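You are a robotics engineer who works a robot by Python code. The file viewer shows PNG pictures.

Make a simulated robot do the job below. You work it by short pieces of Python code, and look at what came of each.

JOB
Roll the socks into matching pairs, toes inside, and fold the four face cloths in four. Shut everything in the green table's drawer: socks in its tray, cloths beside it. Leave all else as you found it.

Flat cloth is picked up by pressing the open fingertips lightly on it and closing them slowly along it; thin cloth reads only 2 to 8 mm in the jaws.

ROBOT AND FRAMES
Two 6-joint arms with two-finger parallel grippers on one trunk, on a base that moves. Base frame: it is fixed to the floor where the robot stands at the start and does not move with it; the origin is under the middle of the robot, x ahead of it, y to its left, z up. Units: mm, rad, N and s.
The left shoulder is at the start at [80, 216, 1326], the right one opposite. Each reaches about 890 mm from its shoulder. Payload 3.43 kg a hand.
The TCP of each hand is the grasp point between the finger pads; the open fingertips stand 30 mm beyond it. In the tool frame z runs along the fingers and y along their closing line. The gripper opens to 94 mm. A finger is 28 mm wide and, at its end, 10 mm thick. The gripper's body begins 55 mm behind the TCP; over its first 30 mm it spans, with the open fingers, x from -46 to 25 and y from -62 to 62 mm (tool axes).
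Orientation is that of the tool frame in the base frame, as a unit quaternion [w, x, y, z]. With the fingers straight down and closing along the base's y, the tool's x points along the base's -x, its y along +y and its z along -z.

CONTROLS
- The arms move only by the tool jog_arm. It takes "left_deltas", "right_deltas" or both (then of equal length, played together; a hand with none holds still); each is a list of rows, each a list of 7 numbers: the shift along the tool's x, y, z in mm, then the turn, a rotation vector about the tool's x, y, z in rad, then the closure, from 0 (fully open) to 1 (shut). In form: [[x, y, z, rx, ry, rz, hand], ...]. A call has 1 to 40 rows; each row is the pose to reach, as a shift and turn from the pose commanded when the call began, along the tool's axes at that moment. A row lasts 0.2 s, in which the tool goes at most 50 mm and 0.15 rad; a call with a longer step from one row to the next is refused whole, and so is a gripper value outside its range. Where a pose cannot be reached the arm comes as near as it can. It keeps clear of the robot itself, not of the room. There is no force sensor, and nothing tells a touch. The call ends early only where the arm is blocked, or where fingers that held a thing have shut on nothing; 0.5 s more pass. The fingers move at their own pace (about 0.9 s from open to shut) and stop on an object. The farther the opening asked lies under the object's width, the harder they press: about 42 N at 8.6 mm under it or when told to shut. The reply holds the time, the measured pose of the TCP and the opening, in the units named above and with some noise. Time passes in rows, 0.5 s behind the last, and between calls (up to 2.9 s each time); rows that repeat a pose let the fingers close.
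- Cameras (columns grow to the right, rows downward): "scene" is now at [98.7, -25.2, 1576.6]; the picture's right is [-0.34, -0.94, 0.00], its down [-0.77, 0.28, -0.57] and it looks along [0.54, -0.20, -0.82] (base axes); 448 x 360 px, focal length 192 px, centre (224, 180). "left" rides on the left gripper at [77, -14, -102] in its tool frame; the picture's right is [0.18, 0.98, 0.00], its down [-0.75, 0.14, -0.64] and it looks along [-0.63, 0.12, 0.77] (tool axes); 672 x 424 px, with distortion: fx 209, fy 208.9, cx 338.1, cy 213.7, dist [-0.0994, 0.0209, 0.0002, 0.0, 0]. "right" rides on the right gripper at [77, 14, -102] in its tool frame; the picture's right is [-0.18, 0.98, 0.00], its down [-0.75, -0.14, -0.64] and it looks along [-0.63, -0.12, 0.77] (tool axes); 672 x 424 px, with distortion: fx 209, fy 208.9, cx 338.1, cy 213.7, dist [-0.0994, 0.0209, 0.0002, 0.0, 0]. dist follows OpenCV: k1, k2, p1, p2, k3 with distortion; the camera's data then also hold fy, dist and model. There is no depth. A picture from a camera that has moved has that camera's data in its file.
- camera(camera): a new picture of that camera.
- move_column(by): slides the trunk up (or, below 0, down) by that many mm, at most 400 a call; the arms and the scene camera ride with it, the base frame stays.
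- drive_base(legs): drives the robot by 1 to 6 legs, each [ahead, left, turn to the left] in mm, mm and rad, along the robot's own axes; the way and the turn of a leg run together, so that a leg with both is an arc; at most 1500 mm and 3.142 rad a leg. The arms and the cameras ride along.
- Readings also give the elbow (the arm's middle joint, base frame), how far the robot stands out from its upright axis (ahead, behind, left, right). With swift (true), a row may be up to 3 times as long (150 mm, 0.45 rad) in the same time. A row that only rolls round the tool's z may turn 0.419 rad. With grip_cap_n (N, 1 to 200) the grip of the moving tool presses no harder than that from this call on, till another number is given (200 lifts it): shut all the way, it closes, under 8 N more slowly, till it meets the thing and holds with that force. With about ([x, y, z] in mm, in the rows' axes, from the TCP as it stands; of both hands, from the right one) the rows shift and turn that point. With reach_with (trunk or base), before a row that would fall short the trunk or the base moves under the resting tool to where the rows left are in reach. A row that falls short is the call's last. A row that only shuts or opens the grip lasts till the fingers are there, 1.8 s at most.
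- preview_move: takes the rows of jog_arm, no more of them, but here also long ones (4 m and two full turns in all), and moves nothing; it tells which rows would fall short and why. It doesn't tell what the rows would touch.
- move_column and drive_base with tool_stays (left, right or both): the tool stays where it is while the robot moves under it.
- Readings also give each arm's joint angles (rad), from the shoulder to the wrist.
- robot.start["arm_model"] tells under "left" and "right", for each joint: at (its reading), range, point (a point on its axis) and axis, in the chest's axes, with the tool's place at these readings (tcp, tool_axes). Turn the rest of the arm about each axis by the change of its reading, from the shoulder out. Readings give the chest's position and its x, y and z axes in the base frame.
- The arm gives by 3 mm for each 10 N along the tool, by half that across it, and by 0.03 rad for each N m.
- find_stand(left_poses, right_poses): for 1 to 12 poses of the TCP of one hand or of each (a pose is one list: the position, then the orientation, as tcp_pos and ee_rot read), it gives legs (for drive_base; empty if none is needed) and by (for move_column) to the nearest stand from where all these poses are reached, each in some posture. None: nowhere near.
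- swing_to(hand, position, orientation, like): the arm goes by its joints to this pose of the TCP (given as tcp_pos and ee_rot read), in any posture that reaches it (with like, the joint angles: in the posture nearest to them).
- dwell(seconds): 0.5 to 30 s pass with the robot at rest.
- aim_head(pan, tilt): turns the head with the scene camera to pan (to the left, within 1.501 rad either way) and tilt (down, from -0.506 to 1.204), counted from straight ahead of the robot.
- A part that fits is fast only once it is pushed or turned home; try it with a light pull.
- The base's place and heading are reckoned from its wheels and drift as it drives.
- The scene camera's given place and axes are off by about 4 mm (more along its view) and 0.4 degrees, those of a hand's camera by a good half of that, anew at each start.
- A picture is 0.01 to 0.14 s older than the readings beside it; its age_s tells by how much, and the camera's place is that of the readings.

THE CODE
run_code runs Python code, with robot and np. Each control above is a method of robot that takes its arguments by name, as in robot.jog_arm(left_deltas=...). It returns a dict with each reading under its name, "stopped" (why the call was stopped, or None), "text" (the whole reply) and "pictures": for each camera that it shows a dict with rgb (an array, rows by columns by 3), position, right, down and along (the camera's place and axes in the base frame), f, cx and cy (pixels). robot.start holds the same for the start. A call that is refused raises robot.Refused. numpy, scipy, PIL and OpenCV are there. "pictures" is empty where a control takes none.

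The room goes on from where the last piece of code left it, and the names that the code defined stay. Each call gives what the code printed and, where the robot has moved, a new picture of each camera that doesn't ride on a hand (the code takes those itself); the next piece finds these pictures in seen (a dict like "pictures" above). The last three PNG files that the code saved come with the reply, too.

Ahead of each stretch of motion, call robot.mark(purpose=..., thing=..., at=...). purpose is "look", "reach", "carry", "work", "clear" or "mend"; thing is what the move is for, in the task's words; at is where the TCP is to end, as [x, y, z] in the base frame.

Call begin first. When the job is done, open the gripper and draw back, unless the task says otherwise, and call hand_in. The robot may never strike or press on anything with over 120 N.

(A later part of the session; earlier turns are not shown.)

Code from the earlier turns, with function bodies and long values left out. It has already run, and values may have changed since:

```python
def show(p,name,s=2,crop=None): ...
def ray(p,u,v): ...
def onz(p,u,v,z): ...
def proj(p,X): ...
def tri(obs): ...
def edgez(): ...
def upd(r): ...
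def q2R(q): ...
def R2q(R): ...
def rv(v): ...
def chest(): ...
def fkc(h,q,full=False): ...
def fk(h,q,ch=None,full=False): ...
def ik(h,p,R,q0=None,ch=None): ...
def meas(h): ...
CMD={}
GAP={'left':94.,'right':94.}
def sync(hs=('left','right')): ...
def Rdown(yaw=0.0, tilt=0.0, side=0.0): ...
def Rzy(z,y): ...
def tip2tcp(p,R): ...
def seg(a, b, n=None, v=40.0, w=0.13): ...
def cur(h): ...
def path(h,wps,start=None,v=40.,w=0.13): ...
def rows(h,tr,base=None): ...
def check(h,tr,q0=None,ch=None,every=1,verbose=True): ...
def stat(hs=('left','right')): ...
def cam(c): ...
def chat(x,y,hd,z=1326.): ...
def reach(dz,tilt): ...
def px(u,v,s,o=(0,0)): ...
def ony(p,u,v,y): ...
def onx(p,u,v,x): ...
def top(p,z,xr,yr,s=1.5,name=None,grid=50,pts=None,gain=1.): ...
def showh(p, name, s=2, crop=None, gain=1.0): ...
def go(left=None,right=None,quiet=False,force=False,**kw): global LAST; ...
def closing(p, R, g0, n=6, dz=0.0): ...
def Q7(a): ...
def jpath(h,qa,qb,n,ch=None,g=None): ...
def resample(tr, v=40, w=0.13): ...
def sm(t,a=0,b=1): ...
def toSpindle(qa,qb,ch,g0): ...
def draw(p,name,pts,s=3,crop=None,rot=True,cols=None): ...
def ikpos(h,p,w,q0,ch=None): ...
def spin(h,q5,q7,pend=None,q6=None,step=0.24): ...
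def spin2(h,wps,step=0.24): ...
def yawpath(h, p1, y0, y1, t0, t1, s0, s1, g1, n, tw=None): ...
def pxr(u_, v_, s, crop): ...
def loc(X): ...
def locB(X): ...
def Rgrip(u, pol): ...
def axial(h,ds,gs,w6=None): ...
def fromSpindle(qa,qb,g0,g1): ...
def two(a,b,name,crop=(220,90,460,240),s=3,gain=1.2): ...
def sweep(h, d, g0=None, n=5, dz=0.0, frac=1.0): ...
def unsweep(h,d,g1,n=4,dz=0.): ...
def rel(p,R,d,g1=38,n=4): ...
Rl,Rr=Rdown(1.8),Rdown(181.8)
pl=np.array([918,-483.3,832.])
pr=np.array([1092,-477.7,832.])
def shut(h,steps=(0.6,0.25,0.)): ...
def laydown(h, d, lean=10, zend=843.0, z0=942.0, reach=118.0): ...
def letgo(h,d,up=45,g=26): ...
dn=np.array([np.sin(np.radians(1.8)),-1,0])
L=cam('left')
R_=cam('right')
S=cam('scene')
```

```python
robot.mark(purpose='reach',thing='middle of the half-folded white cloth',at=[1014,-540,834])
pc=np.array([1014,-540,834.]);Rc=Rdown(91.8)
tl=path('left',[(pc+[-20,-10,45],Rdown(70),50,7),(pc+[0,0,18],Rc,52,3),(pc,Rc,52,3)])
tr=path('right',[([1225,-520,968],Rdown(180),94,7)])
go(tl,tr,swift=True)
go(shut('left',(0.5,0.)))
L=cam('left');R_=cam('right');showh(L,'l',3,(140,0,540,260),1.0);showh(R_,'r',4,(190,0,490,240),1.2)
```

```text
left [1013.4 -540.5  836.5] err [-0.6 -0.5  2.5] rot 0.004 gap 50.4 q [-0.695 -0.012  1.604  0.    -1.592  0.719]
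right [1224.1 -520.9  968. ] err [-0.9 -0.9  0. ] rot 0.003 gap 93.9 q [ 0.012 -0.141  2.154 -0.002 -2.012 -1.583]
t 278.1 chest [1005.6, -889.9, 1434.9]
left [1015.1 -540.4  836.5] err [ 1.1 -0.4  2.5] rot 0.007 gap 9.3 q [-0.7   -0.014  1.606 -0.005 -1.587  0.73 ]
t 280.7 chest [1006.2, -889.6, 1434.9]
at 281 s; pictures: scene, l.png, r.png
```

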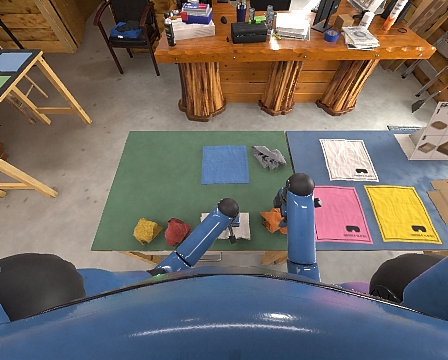

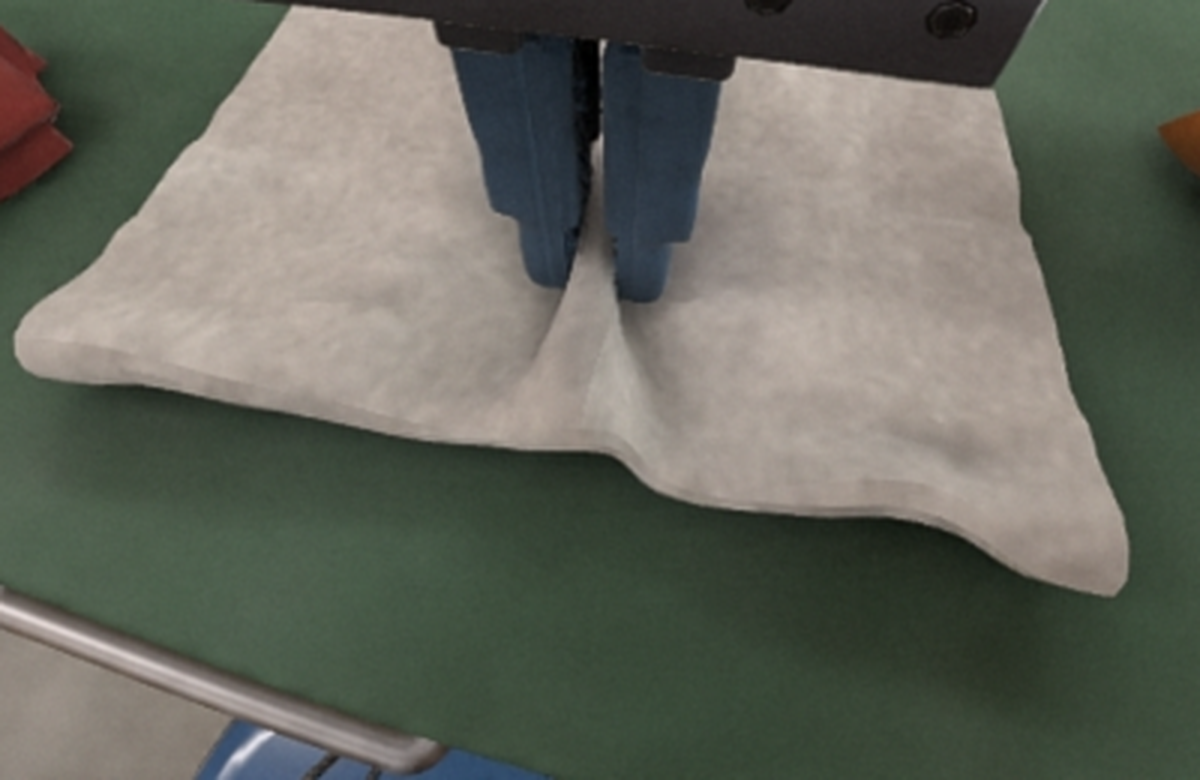

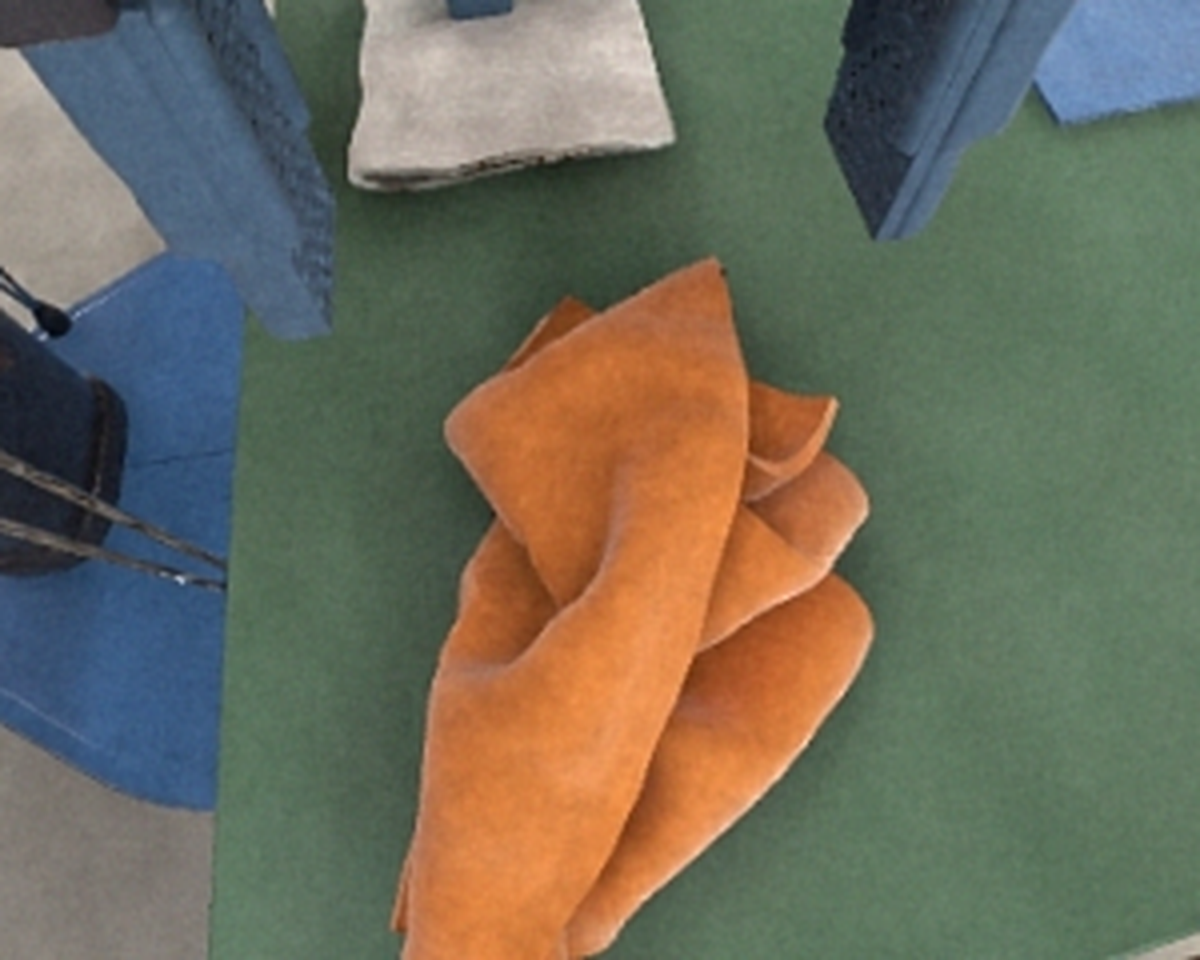

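```python
ORv=R_
robot.mark(purpose='work',thing='fold the white face cloth in four',at=[455,-555,852])
go(path('left',[(pc+[0,0,30],None,0,1),(pc+[-4,10,85],None,0,2),(pc+[-25,60,126],None,0,2),([940,-420,962],None,0,2)]))
L=cam('left');R_=cam('right');S=cam('scene');showh(L,'l',3,(140,0,540,260),1.0);showh(R_,'r',4,(190,130,490,330),1.2);show(S,'s',7,(140,150,300,260))
```

```text
left [ 939.4 -420.1  961.5] err [-0.6 -0.1 -0.5] rot 0.003 gap 8.7 q [-0.368  0.197  1.742 -0.002 -1.937  0.394]
t 282.6 chest [1006.4, -889.2, 1434.8]
at 284 s; pictures: scene, l.png, r.png, s.png
```

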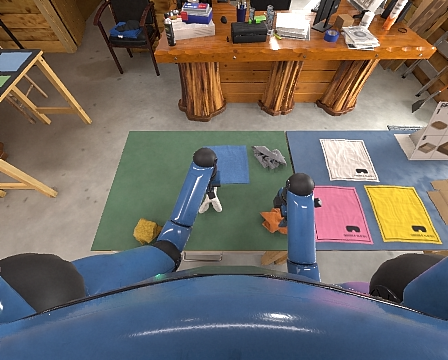

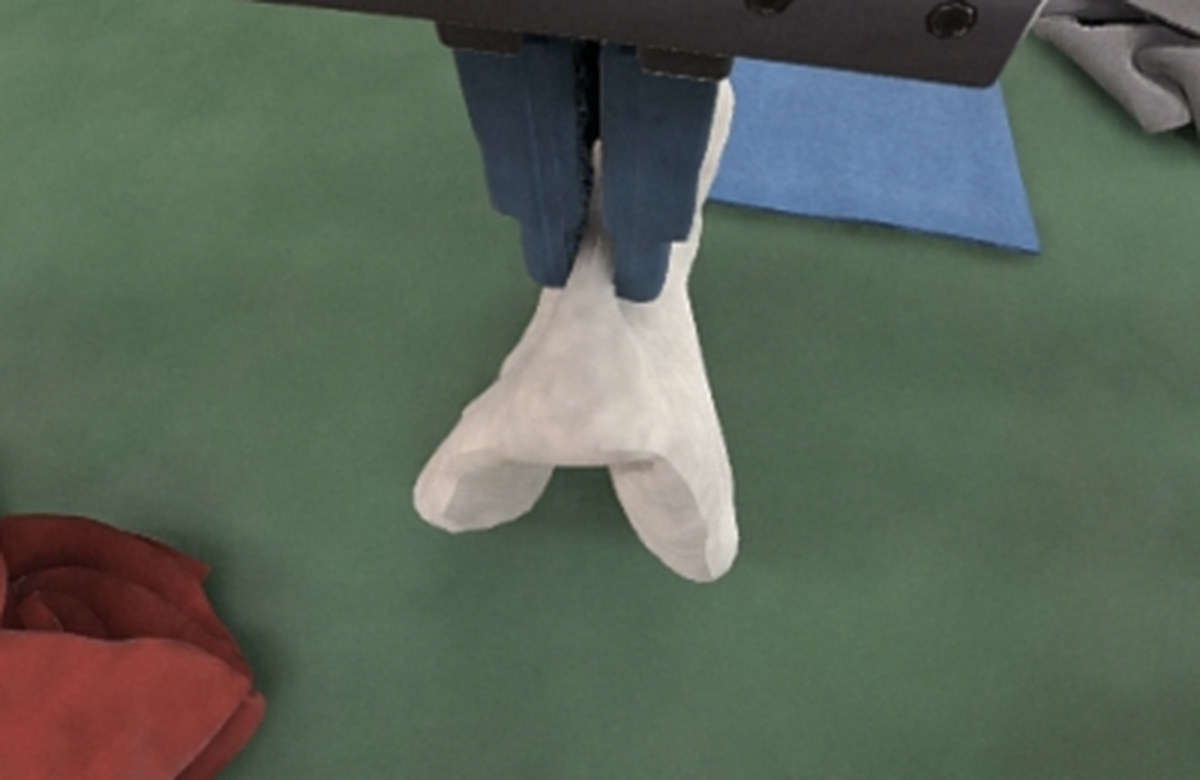

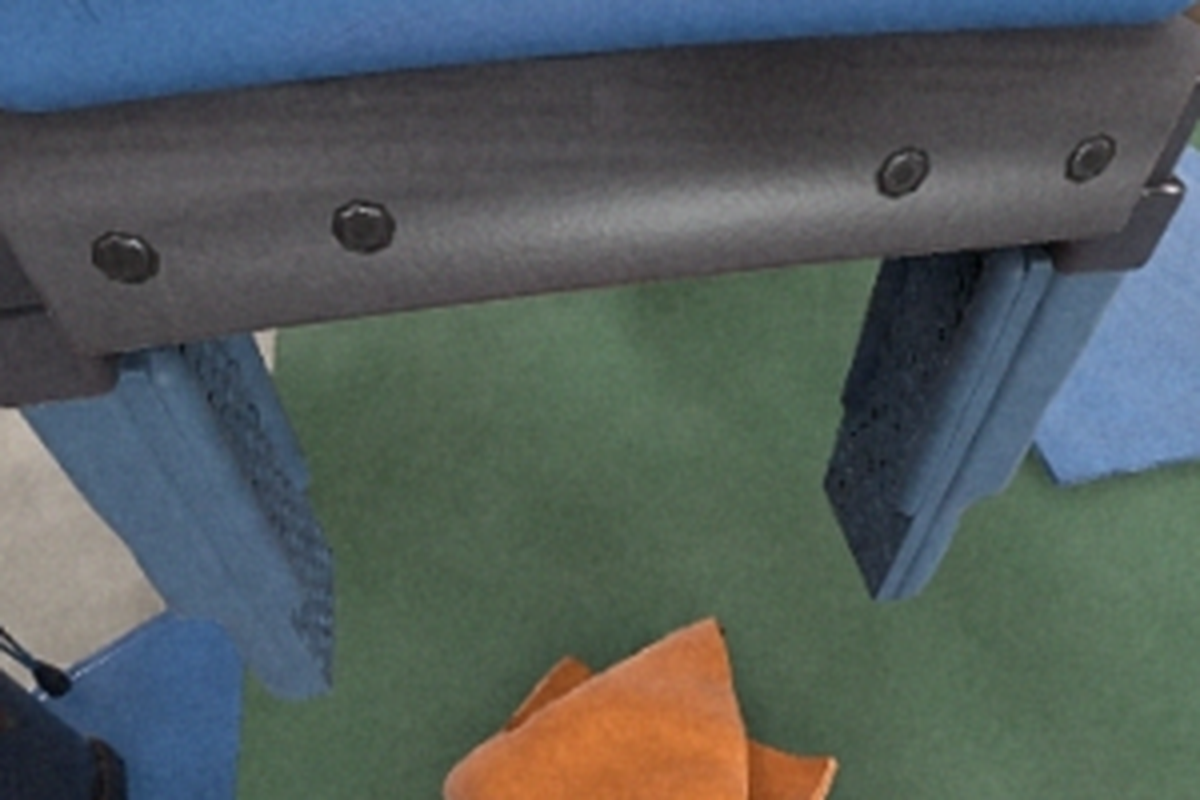

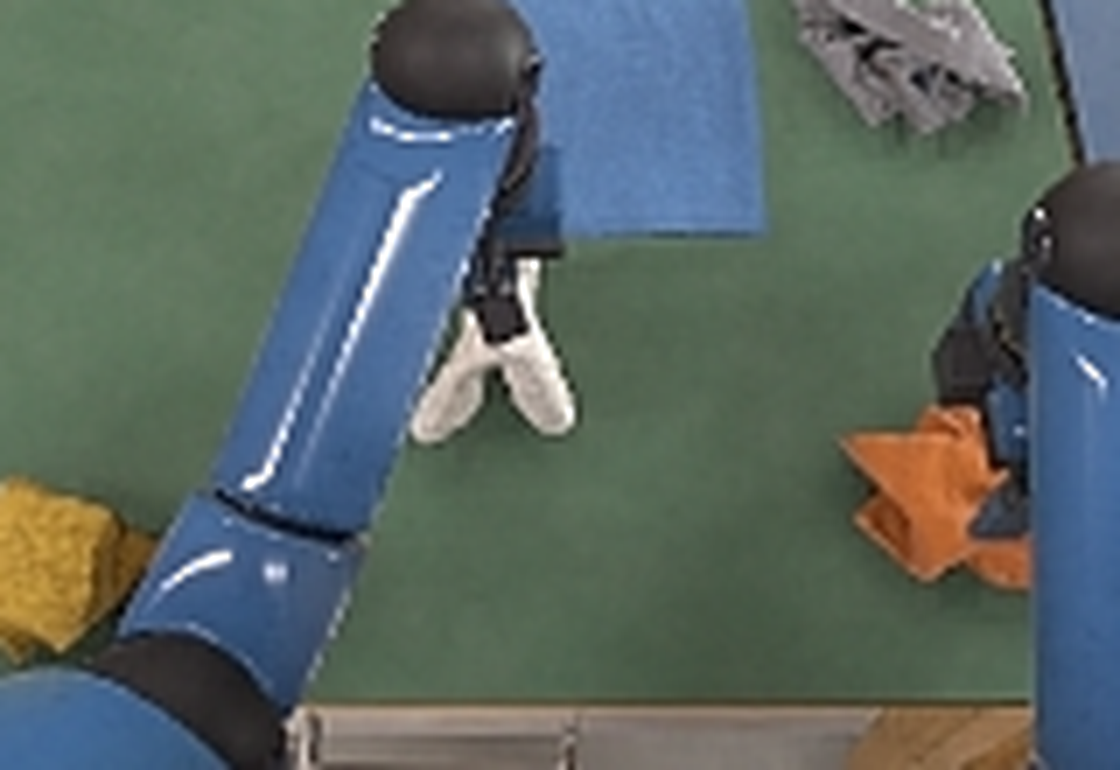

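```python
print(stat())
S=cam('scene')
show(S,'s.png',2)
L=cam('left');R_=cam('right')
two(L,R_,'h.png')
```

```text
left [ 939.4 -420.1  961.5] err [-0.6 -0.1 -0.5] rot 0.003 gap 8.7 q [-0.368  0.197  1.742 -0.002 -1.937  0.394]
right [1224.6 -520.5  967.9] err [-0.4 -0.5 -0.1] rot 0.003 gap 93.9 q [ 0.012 -0.141  2.154 -0.002 -2.014 -1.583]
t 282.6 chest [1006.4, -889.2, 1434.8]
None
at 284 s; pictures: s.png.png, h.png.png
```

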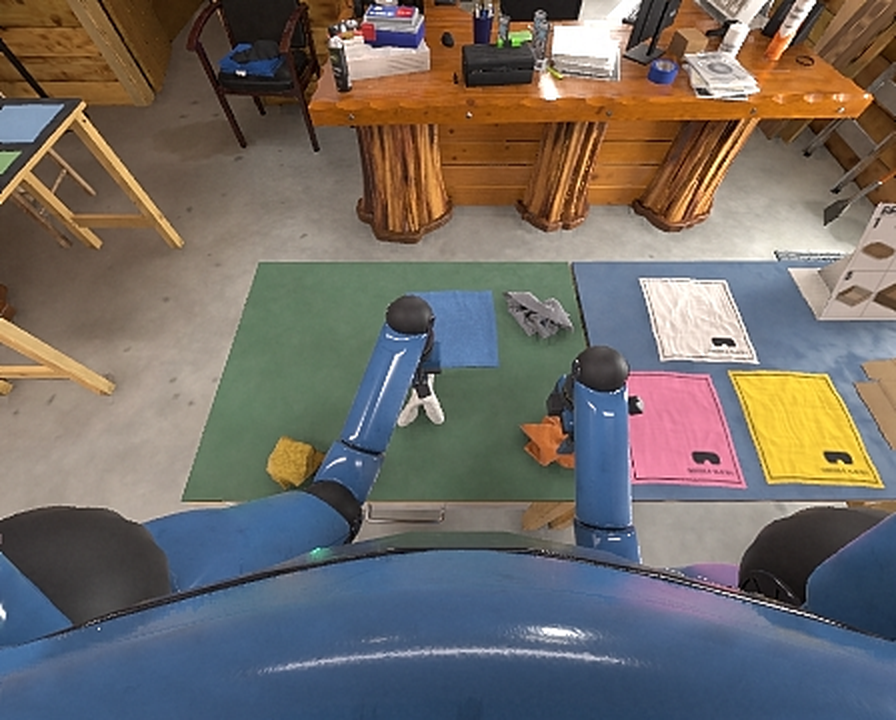

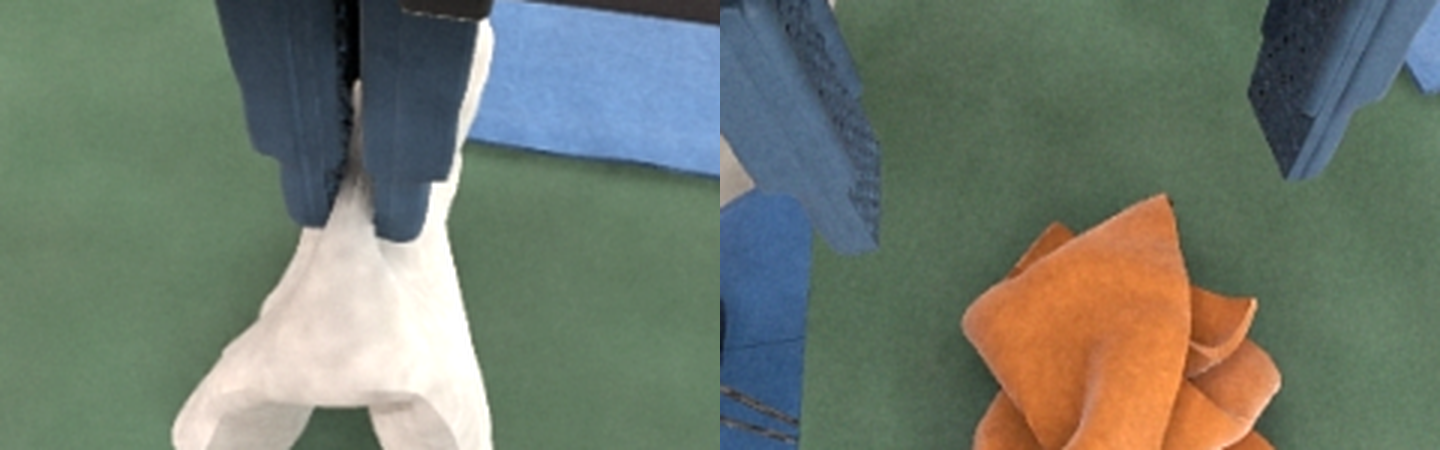

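```python
robot.mark(purpose='work',thing='white face cloth: lay down folded in four',at=[512,-592,851])
p0=CMD['left'][0].copy()
X=512.
wps=[]
n=12
for k in range(1,n+1):
    s=k/n
    x=p0[0]+(X+8-p0[0])*(1-(1-s)**1.25)
    y=p0[1]+22*np.sin(np.pi*s*0.9)
    wps.append((np.array([x,y,962.]),Rdown(91.8+(180-91.8)*s),0.))
y0=wps[-1][0][1];print(y0)
def lay2(pstart,R,d,total,prof,lean):
    d=np.array(d,float);d/=np.linalg.norm(d);axl=np.cross([0,0,1.],d);out=[]
    for k,(a,z) in enumerate(prof):
        q=np.array(pstart,float)+d*total*a;q[2]=z
        out.append((q,rv(axl*np.radians(lean)*(k+1)/len(prof))@R,0.))
    return out
prof4=[(0.08,944),(0.22,931),(0.38,921),(0.54,909),(0.69,895),(0.82,879),(0.93,863),(1.0,851)]
T=wps+lay2([X,y0,962],Rdown(180),[0,-1,0],y0+592,prof4,18)
Q,E=check('left',T,verbose=False);print(E.max(),np.round(Q[-1],2))
go(left=T)
S=cam('scene');L=cam('left')
top(S,810,(400,900),(-680,-300),2,'t')
showh(L,'h',2)
```

```text
-413.20162612375117
9.402137429406867e-05 [ 1.06 -0.1   0.    1.71  0.28 -1.46  0.5 ]
left [ 511.4 -592.4  850.9] err [-0.6 -0.4 -0.1] rot 0.004 gap 7.2 q [ 1.061 -0.101  1.712  0.272 -1.461  0.494]
t 288.2 chest [1006.0, -889.0, 1434.9]
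at 288 s; pictures: scene, t.png, h.png
```

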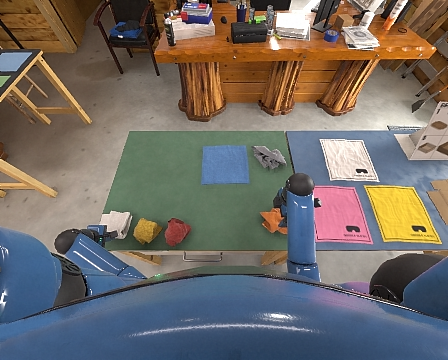

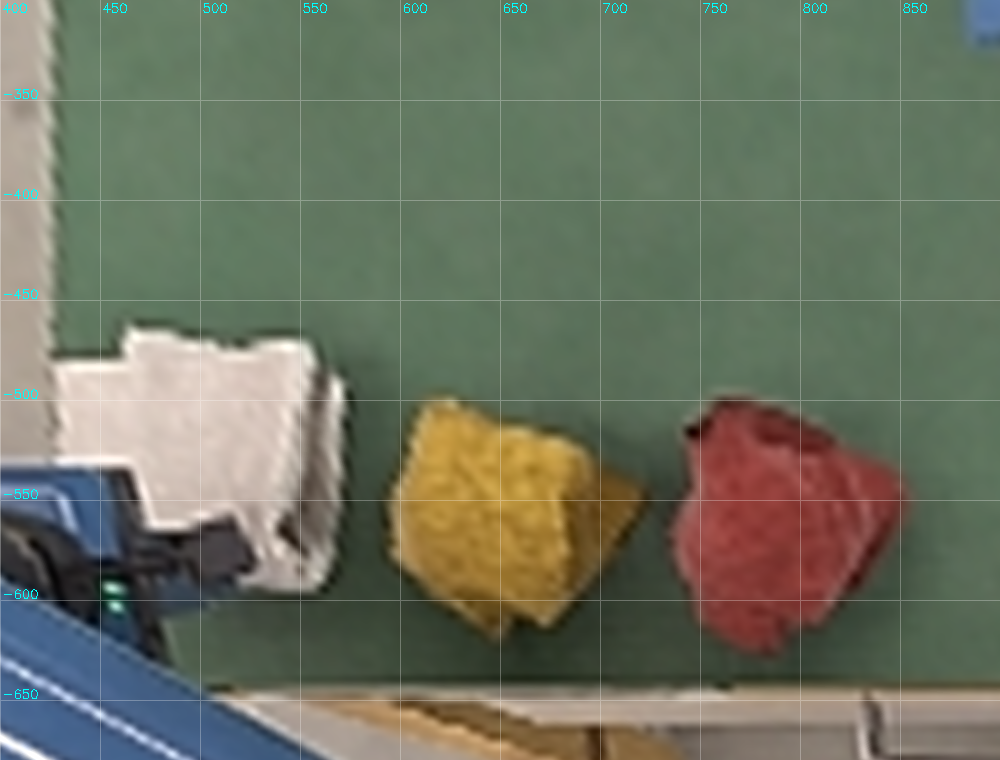

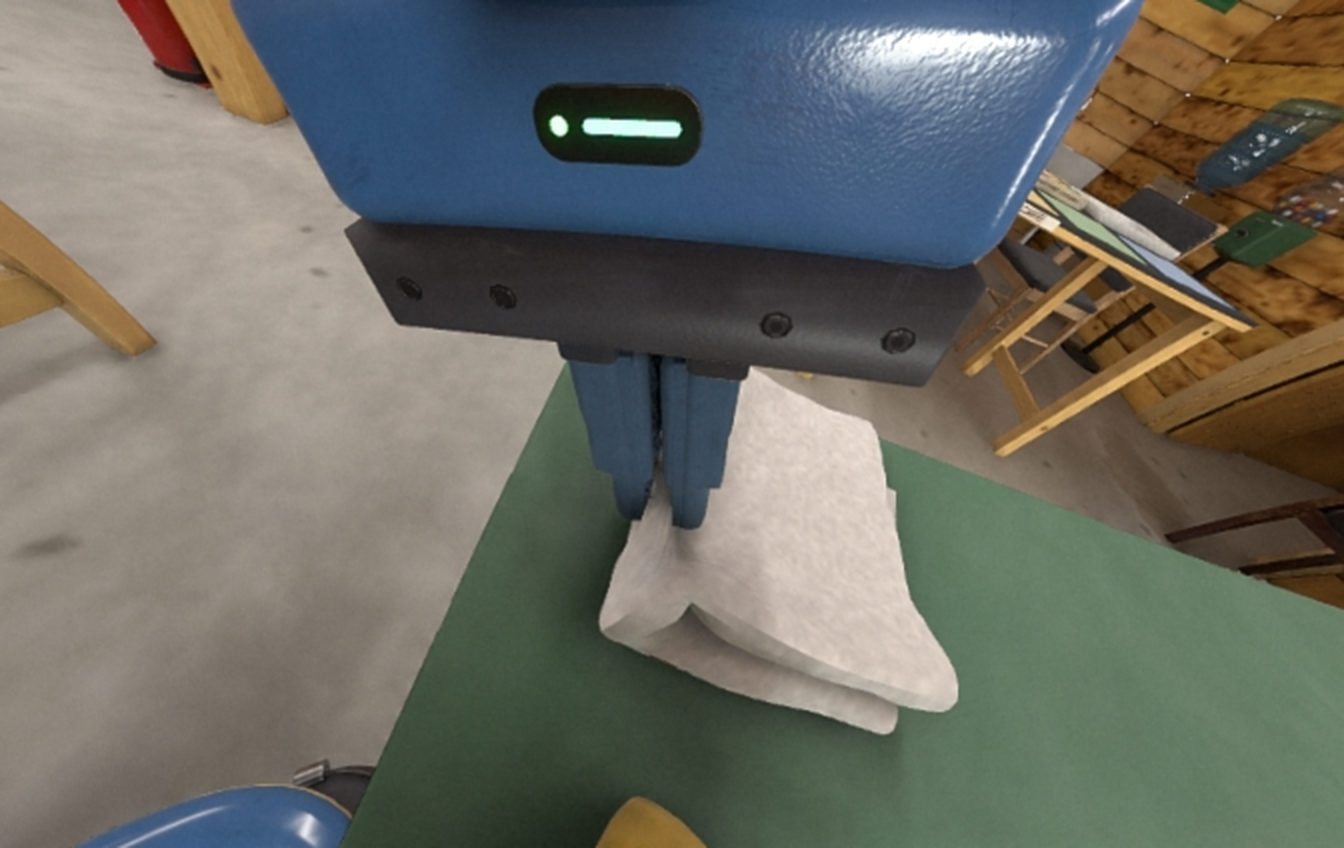

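```python
robot.mark(purpose='clear',thing='white face cloth',at=[700,-520,985])
T=letgo('left',[0,-1,0],up=45,g=26)
T+=path('left',[([560,-590,960],Rdown(165,0,0),42),([700,-520,985],Rdown(120),42)],start=T[-1])
go(left=T)
S=cam('scene');L=cam('left');R_=cam('right')
top(S,810,(400,900),(-680,-300),2,'t')
show(S,'s',8,(245,190,305,250))
showh(R_,'h',4,(220,20,480,220),1.15)
```

```text
left n 15 maxerr 10.2 at 14 min [ 0.3  -0.13  1.72 -0.   -2.01  0.22] max [ 1.11 -0.07  2.16  0.28 -1.46  0.51] end [ 0.3  -0.11  2.16 -0.   -2.01  0.22] maxstep 0.10
Traceback (most recent call last):
  File "code75", line 5, in <module>
    go(left=T)
    ~~^^^^^^^^
  File "code19", line 11, in go
    check(h,t);raise Exception('not reachable: '+h)
               ^^^^^^^^^^^^^^^^^^^^^^^^^^^^^^^^^^^^
Exception: not reachable: left
at 288 s; pictures: none, as the robot has not moved
```

```python
robot.mark(purpose='clear',thing='white face cloth',at=[700,-500,965])
T=letgo('left',[0,-1,0],up=45,g=26)
T+=path('left',[([560,-590,955],Rdown(165,0,0),42),([700,-500,965],Rdown(120),42)],start=T[-1])
go(left=T)
S=cam('scene');L=cam('left');R_=cam('right')
top(S,810,(400,900),(-680,-300),2,'t')
show(S,'s',12,(245,190,305,250))
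showh(R_,'h',4,(220,20,480,220),1.15)
```

```text
left [ 700.4 -500.3  964.7] err [ 0.4 -0.3 -0.3] rot 0.007 gap 42.3 q [ 0.276 -0.051  2.053 -0.005 -2.005  0.241]
t 291.7 chest [1006.1, -888.6, 1434.8]
at 292 s; pictures: scene, t.png, s.png, h.png
```

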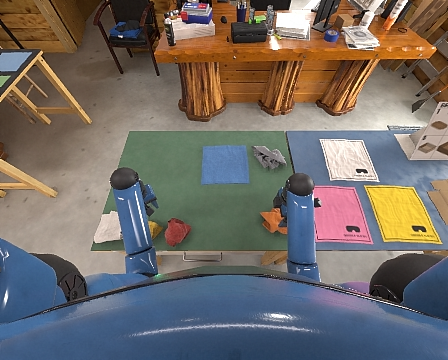

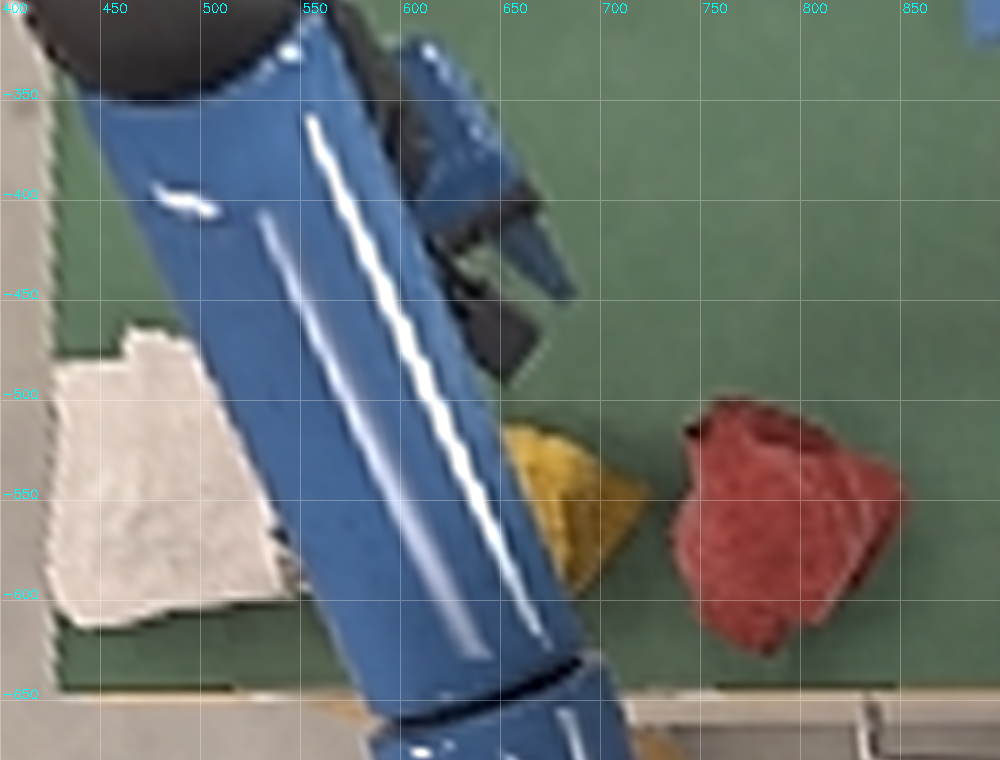

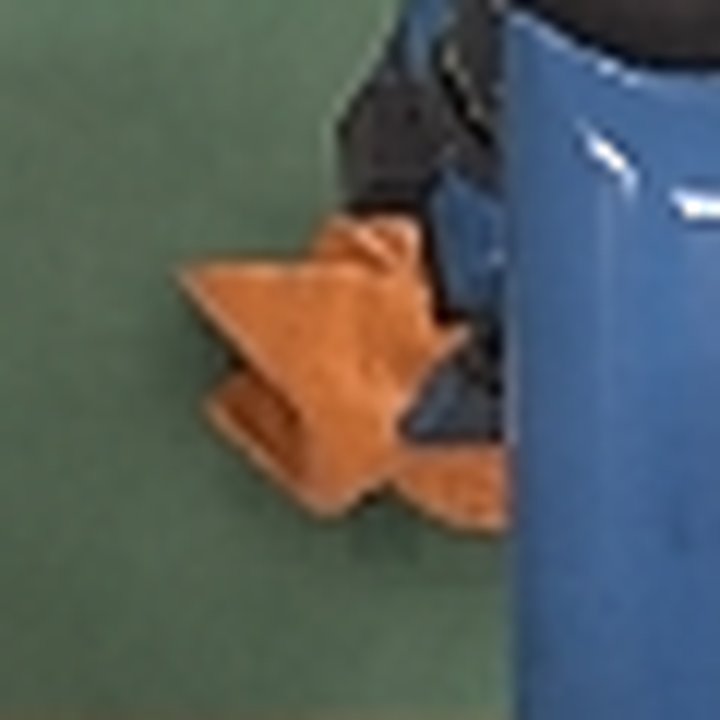

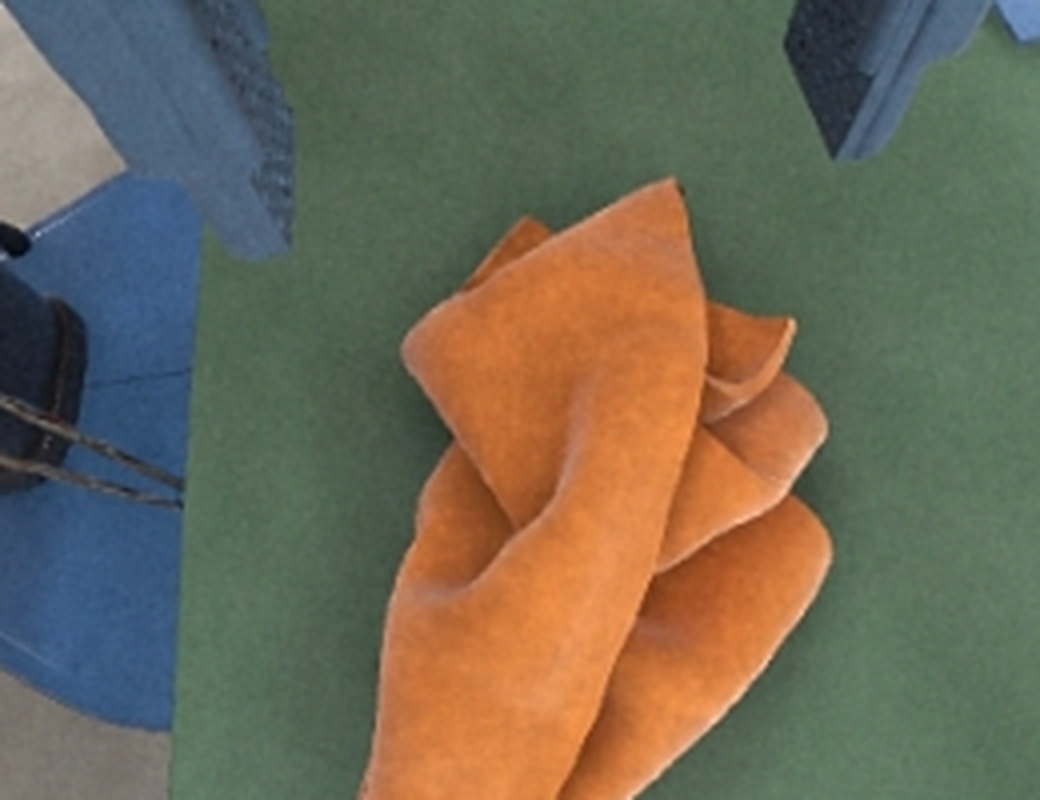

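```python
cr=(220,20,480,220)
A=tri([(S,*px(180,270,12,(245,190))),(R_,*pxr(675,178,4,cr))]);print('A',A)
B=tri([(S,*px(205,408,12,(245,190))),(R_,*pxr(528,215,4,cr))]);print('B',B)
C=tri([(S,*px(335,215,12,(245,190))),(R_,*pxr(793,320,4,cr))]);print('C',C)
D=tri([(S,*px(325,518,12,(245,190))),(R_,*pxr(402,350,4,cr))]);print('D',D)
showh(R_,'h',4,(250,0,480,190),1.15)
top(R_,830,(1130,1420),(-640,-400),4,'t',gain=1.15)
top(L,810,(400,900),(-680,-300),2,'t2')
```

```text
A (array([1171. , -473.6,  822. ]), [0.9, 0.9])
B (array([1175.3, -525.8,  819.6]), [2.9, 2.9])
C (array([1230. , -456.8,  838.3]), [1.1, 1.1])
D (array([1214.4, -568.8,  823.4]), [2.8, 2.8])
at 292 s; pictures: h.png, t.png, t2.png
```

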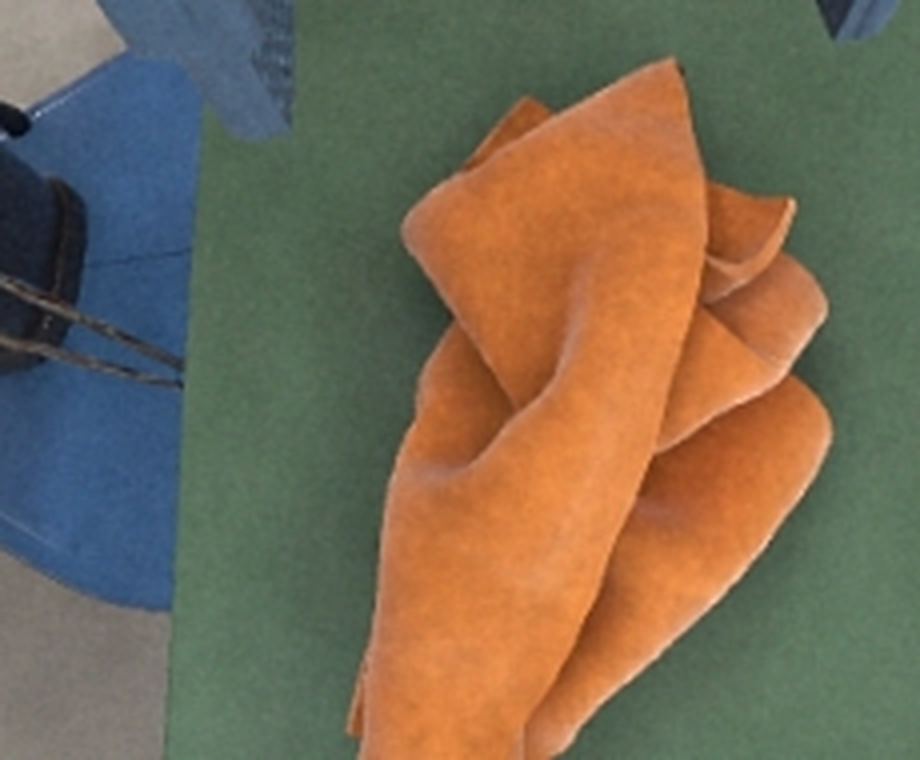

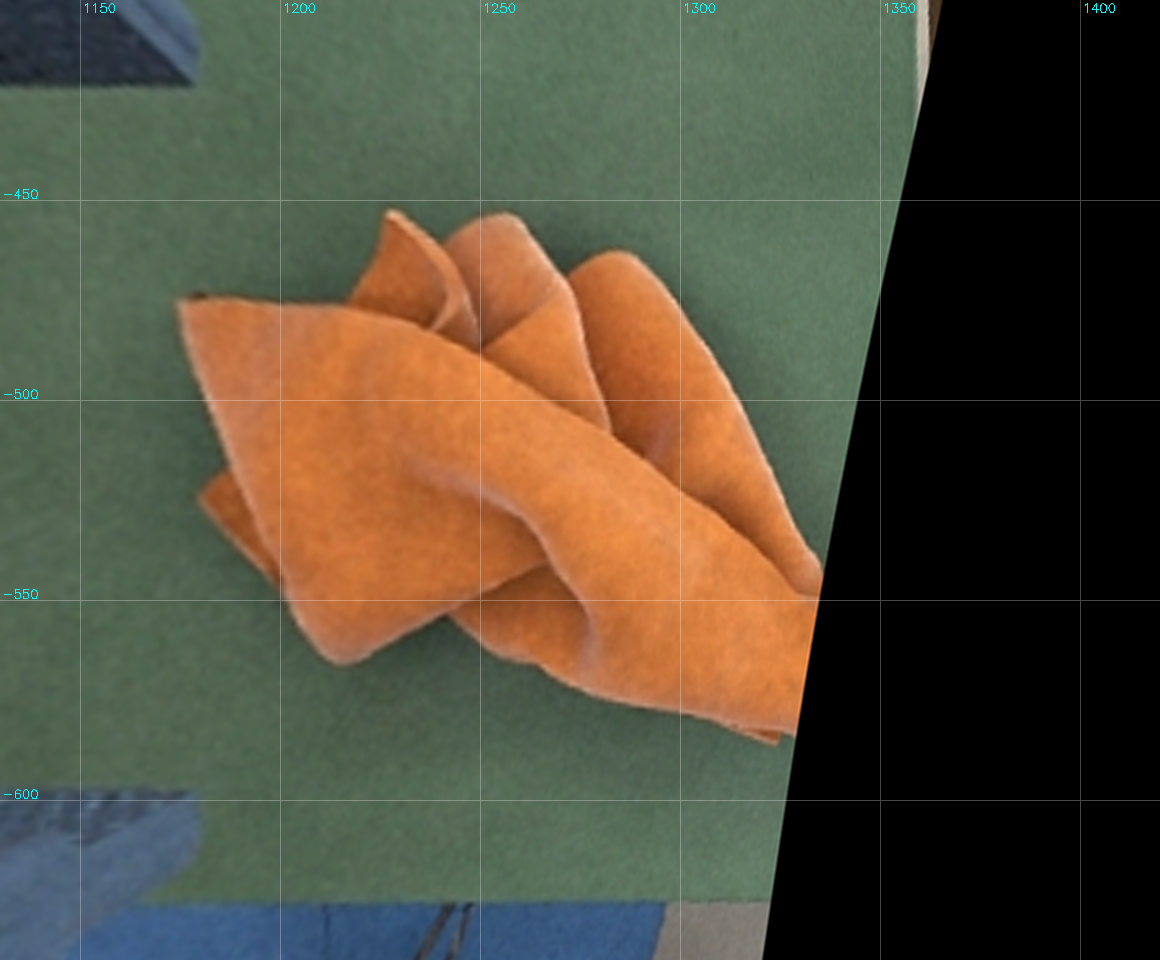

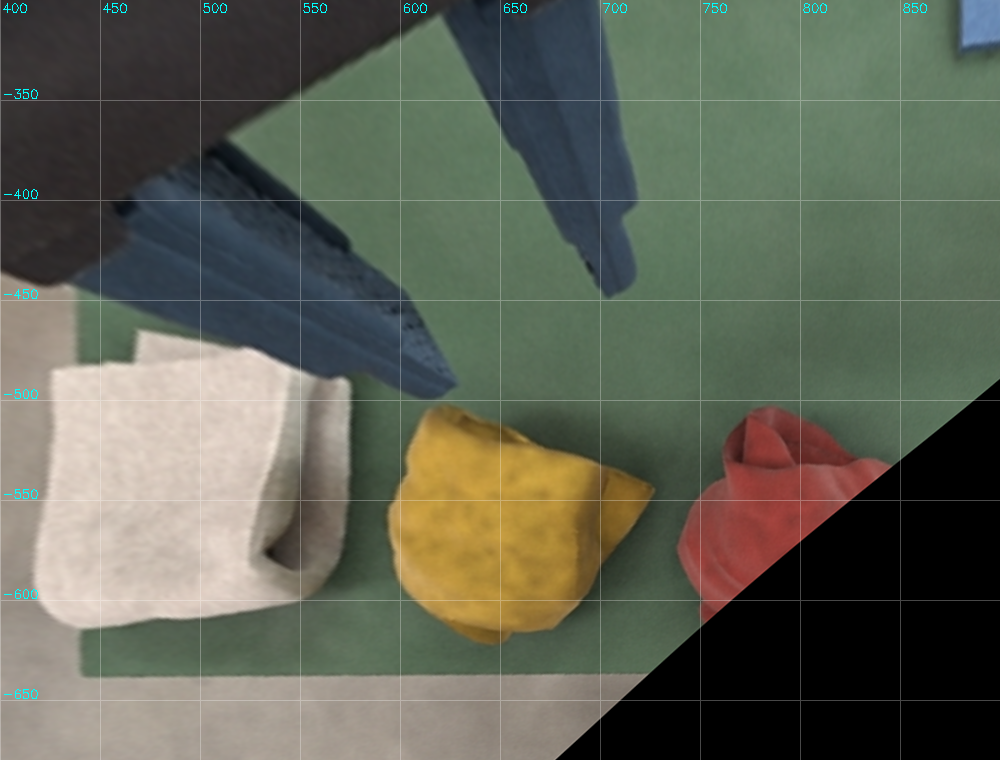

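```python
robot.mark(purpose='reach',thing='orange face cloth: two corners of one edge',at=[1184,-482,834])
TL=path('left',[([900,-470,955],Rdown(92),40),([1100,-470,935],Rdown(65),40),([1168,-474,900],Rdown(57),40)])
TR=path('right',[([1335,-545,945],Rdown(135),42,10)])
go(left=TL,right=TR)
S=cam('scene');L=cam('left');R_=cam('right')
top(R_,825,(1130,1440),(-660,-400),4,'t',gain=1.15)
top(L,820,(1130,1440),(-660,-400),4,'t2',gain=1.15)
showh(R_,'h',4,(230,10,480,210),1.15)
```

```text
left [1167.  -475.   899.6] err [-1.  -1.  -0.4] rot 0.002 gap 39.3 q [-0.848  0.429  1.206 -0.002 -1.635  0.271]
right [1333.8 -544.9  944.1] err [-1.2  0.1 -0.9] rot 0.000 gap 42.0 q [ 0.407 -0.166  2.1    0.    -1.932 -1.187]
t 295.1 chest [1005.5, -889.0, 1434.8]
at 295 s; pictures: scene, t.png, t2.png, h.png
```

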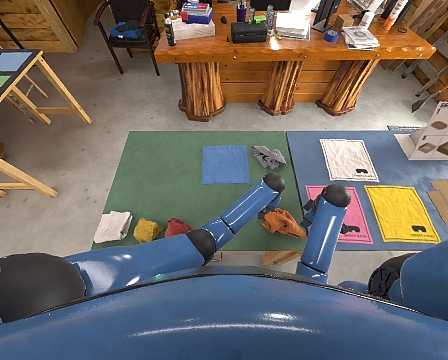

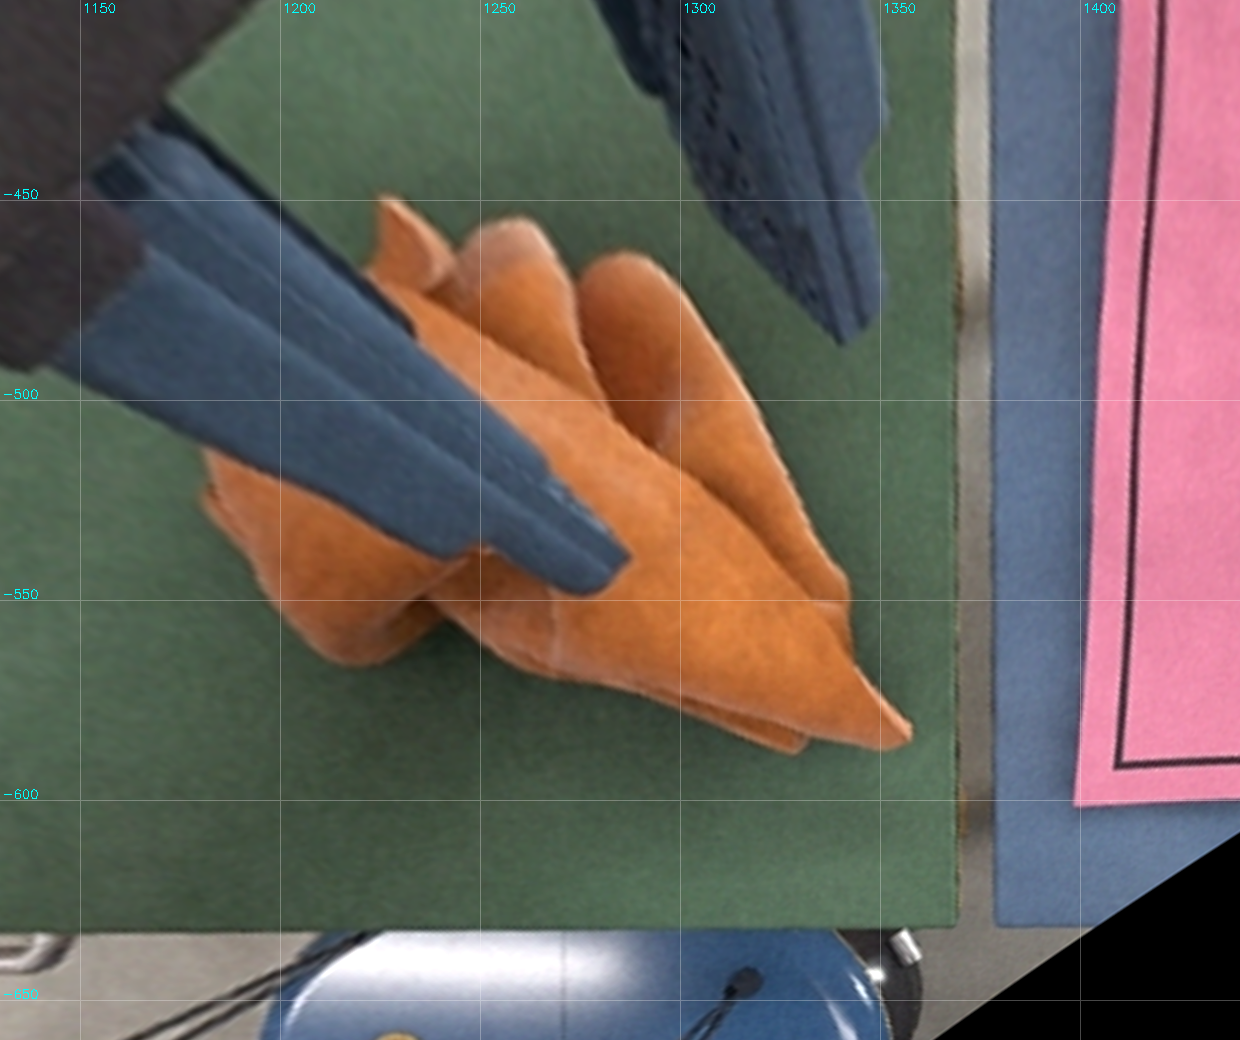

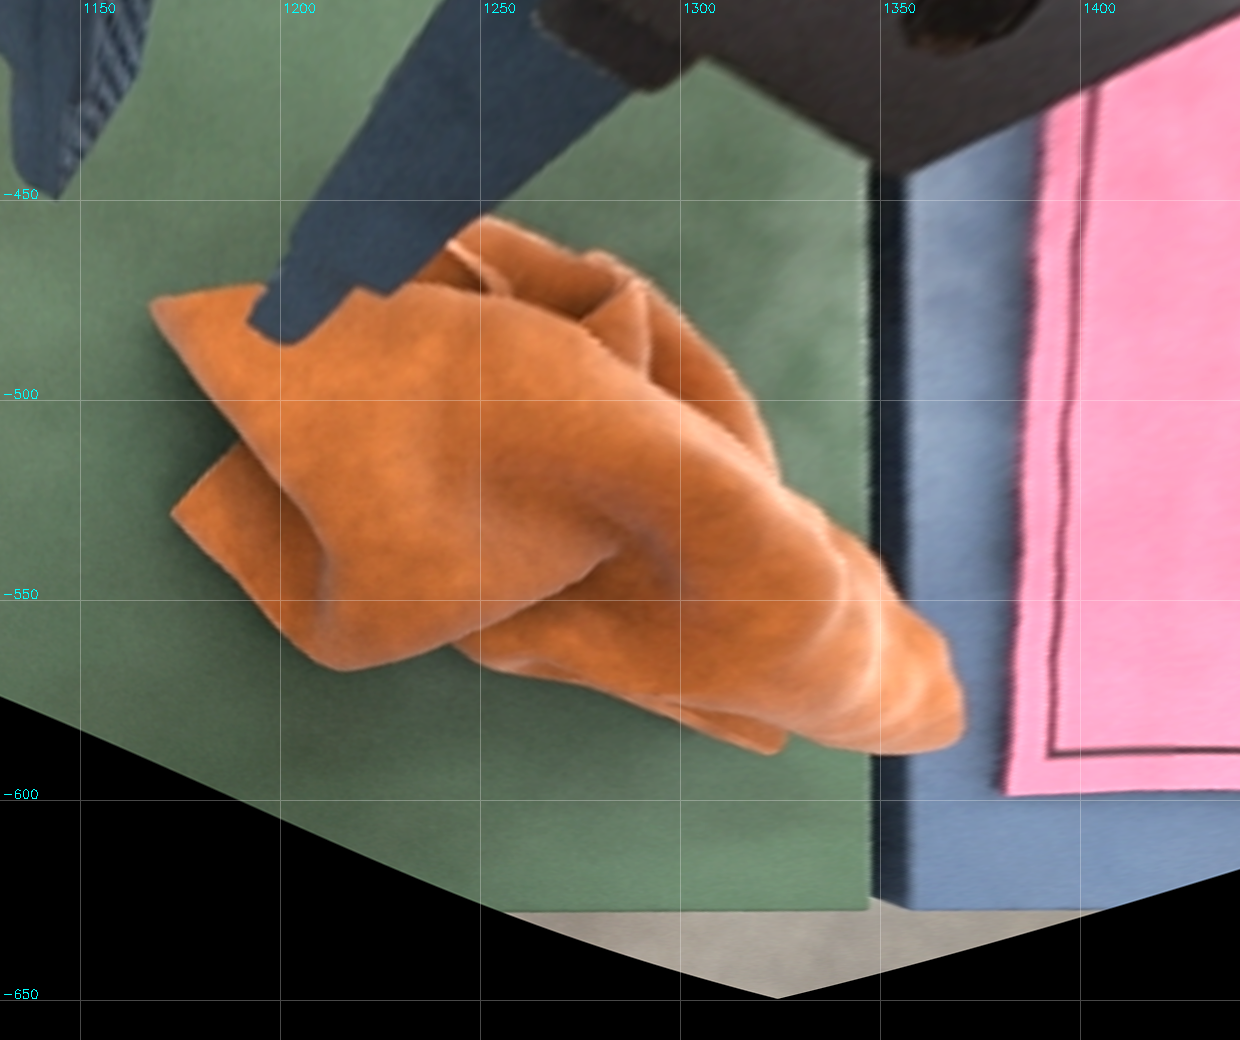

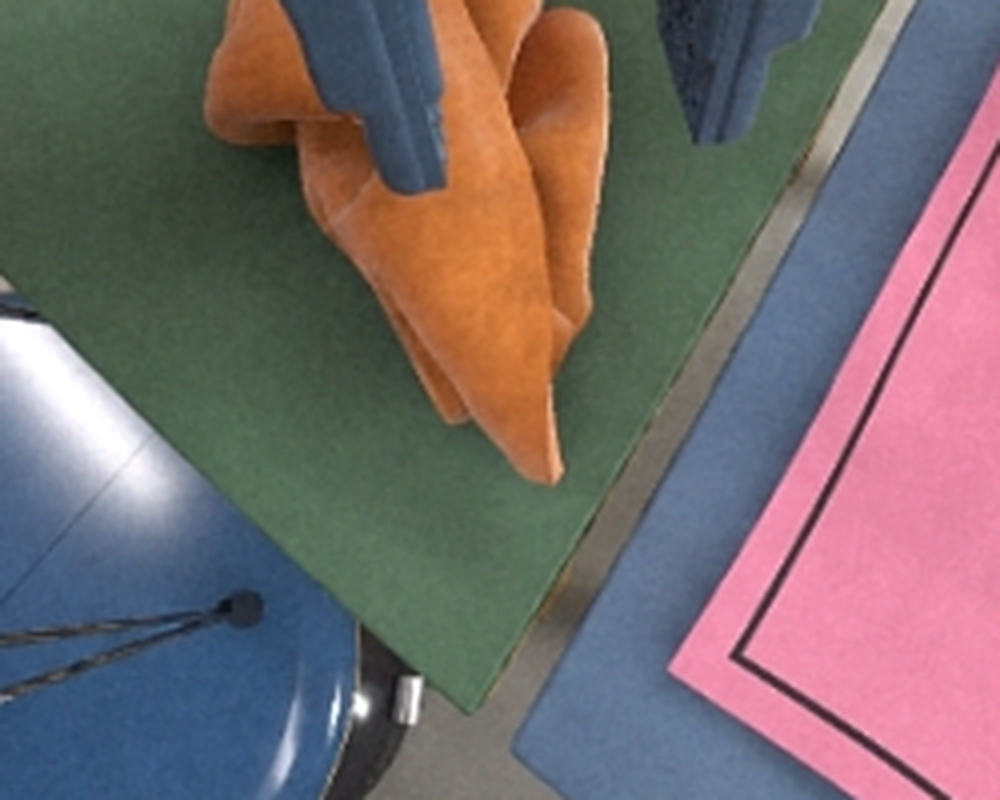

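```python
showh(L,'h',5,(180,40,420,220),1.1)
show(S,'s',12,(250,195,320,250))
cr=(180,40,420,220)
def hp(p,X,cr,s):
    u,v=proj(p,np.array(X,float));return ((cr[2]-u)*s,(cr[3]-v)*s)
print(hp(L,A[0],cr,5))
uvL=proj(L,np.array([1167.5,-476,820.]))
print(tri([(L,*uvL),(ORv,*pxr(675,178,4,(220,20,480,220)))]))
uvL=proj(L,np.array([1173,-528,820.]))
print(tri([(L,*uvL),(ORv,*pxr(528,215,4,(220,20,480,220)))]))
```

```text
(np.float64(424.21514944192836), np.float64(319.23313104654665))
(array([1168. , -473. ,  815.9]), [1.2, 1.2])
(array([1173.3, -525.8,  817.5]), [1.9, 1.9])
at 295 s; pictures: h.png, s.png
```

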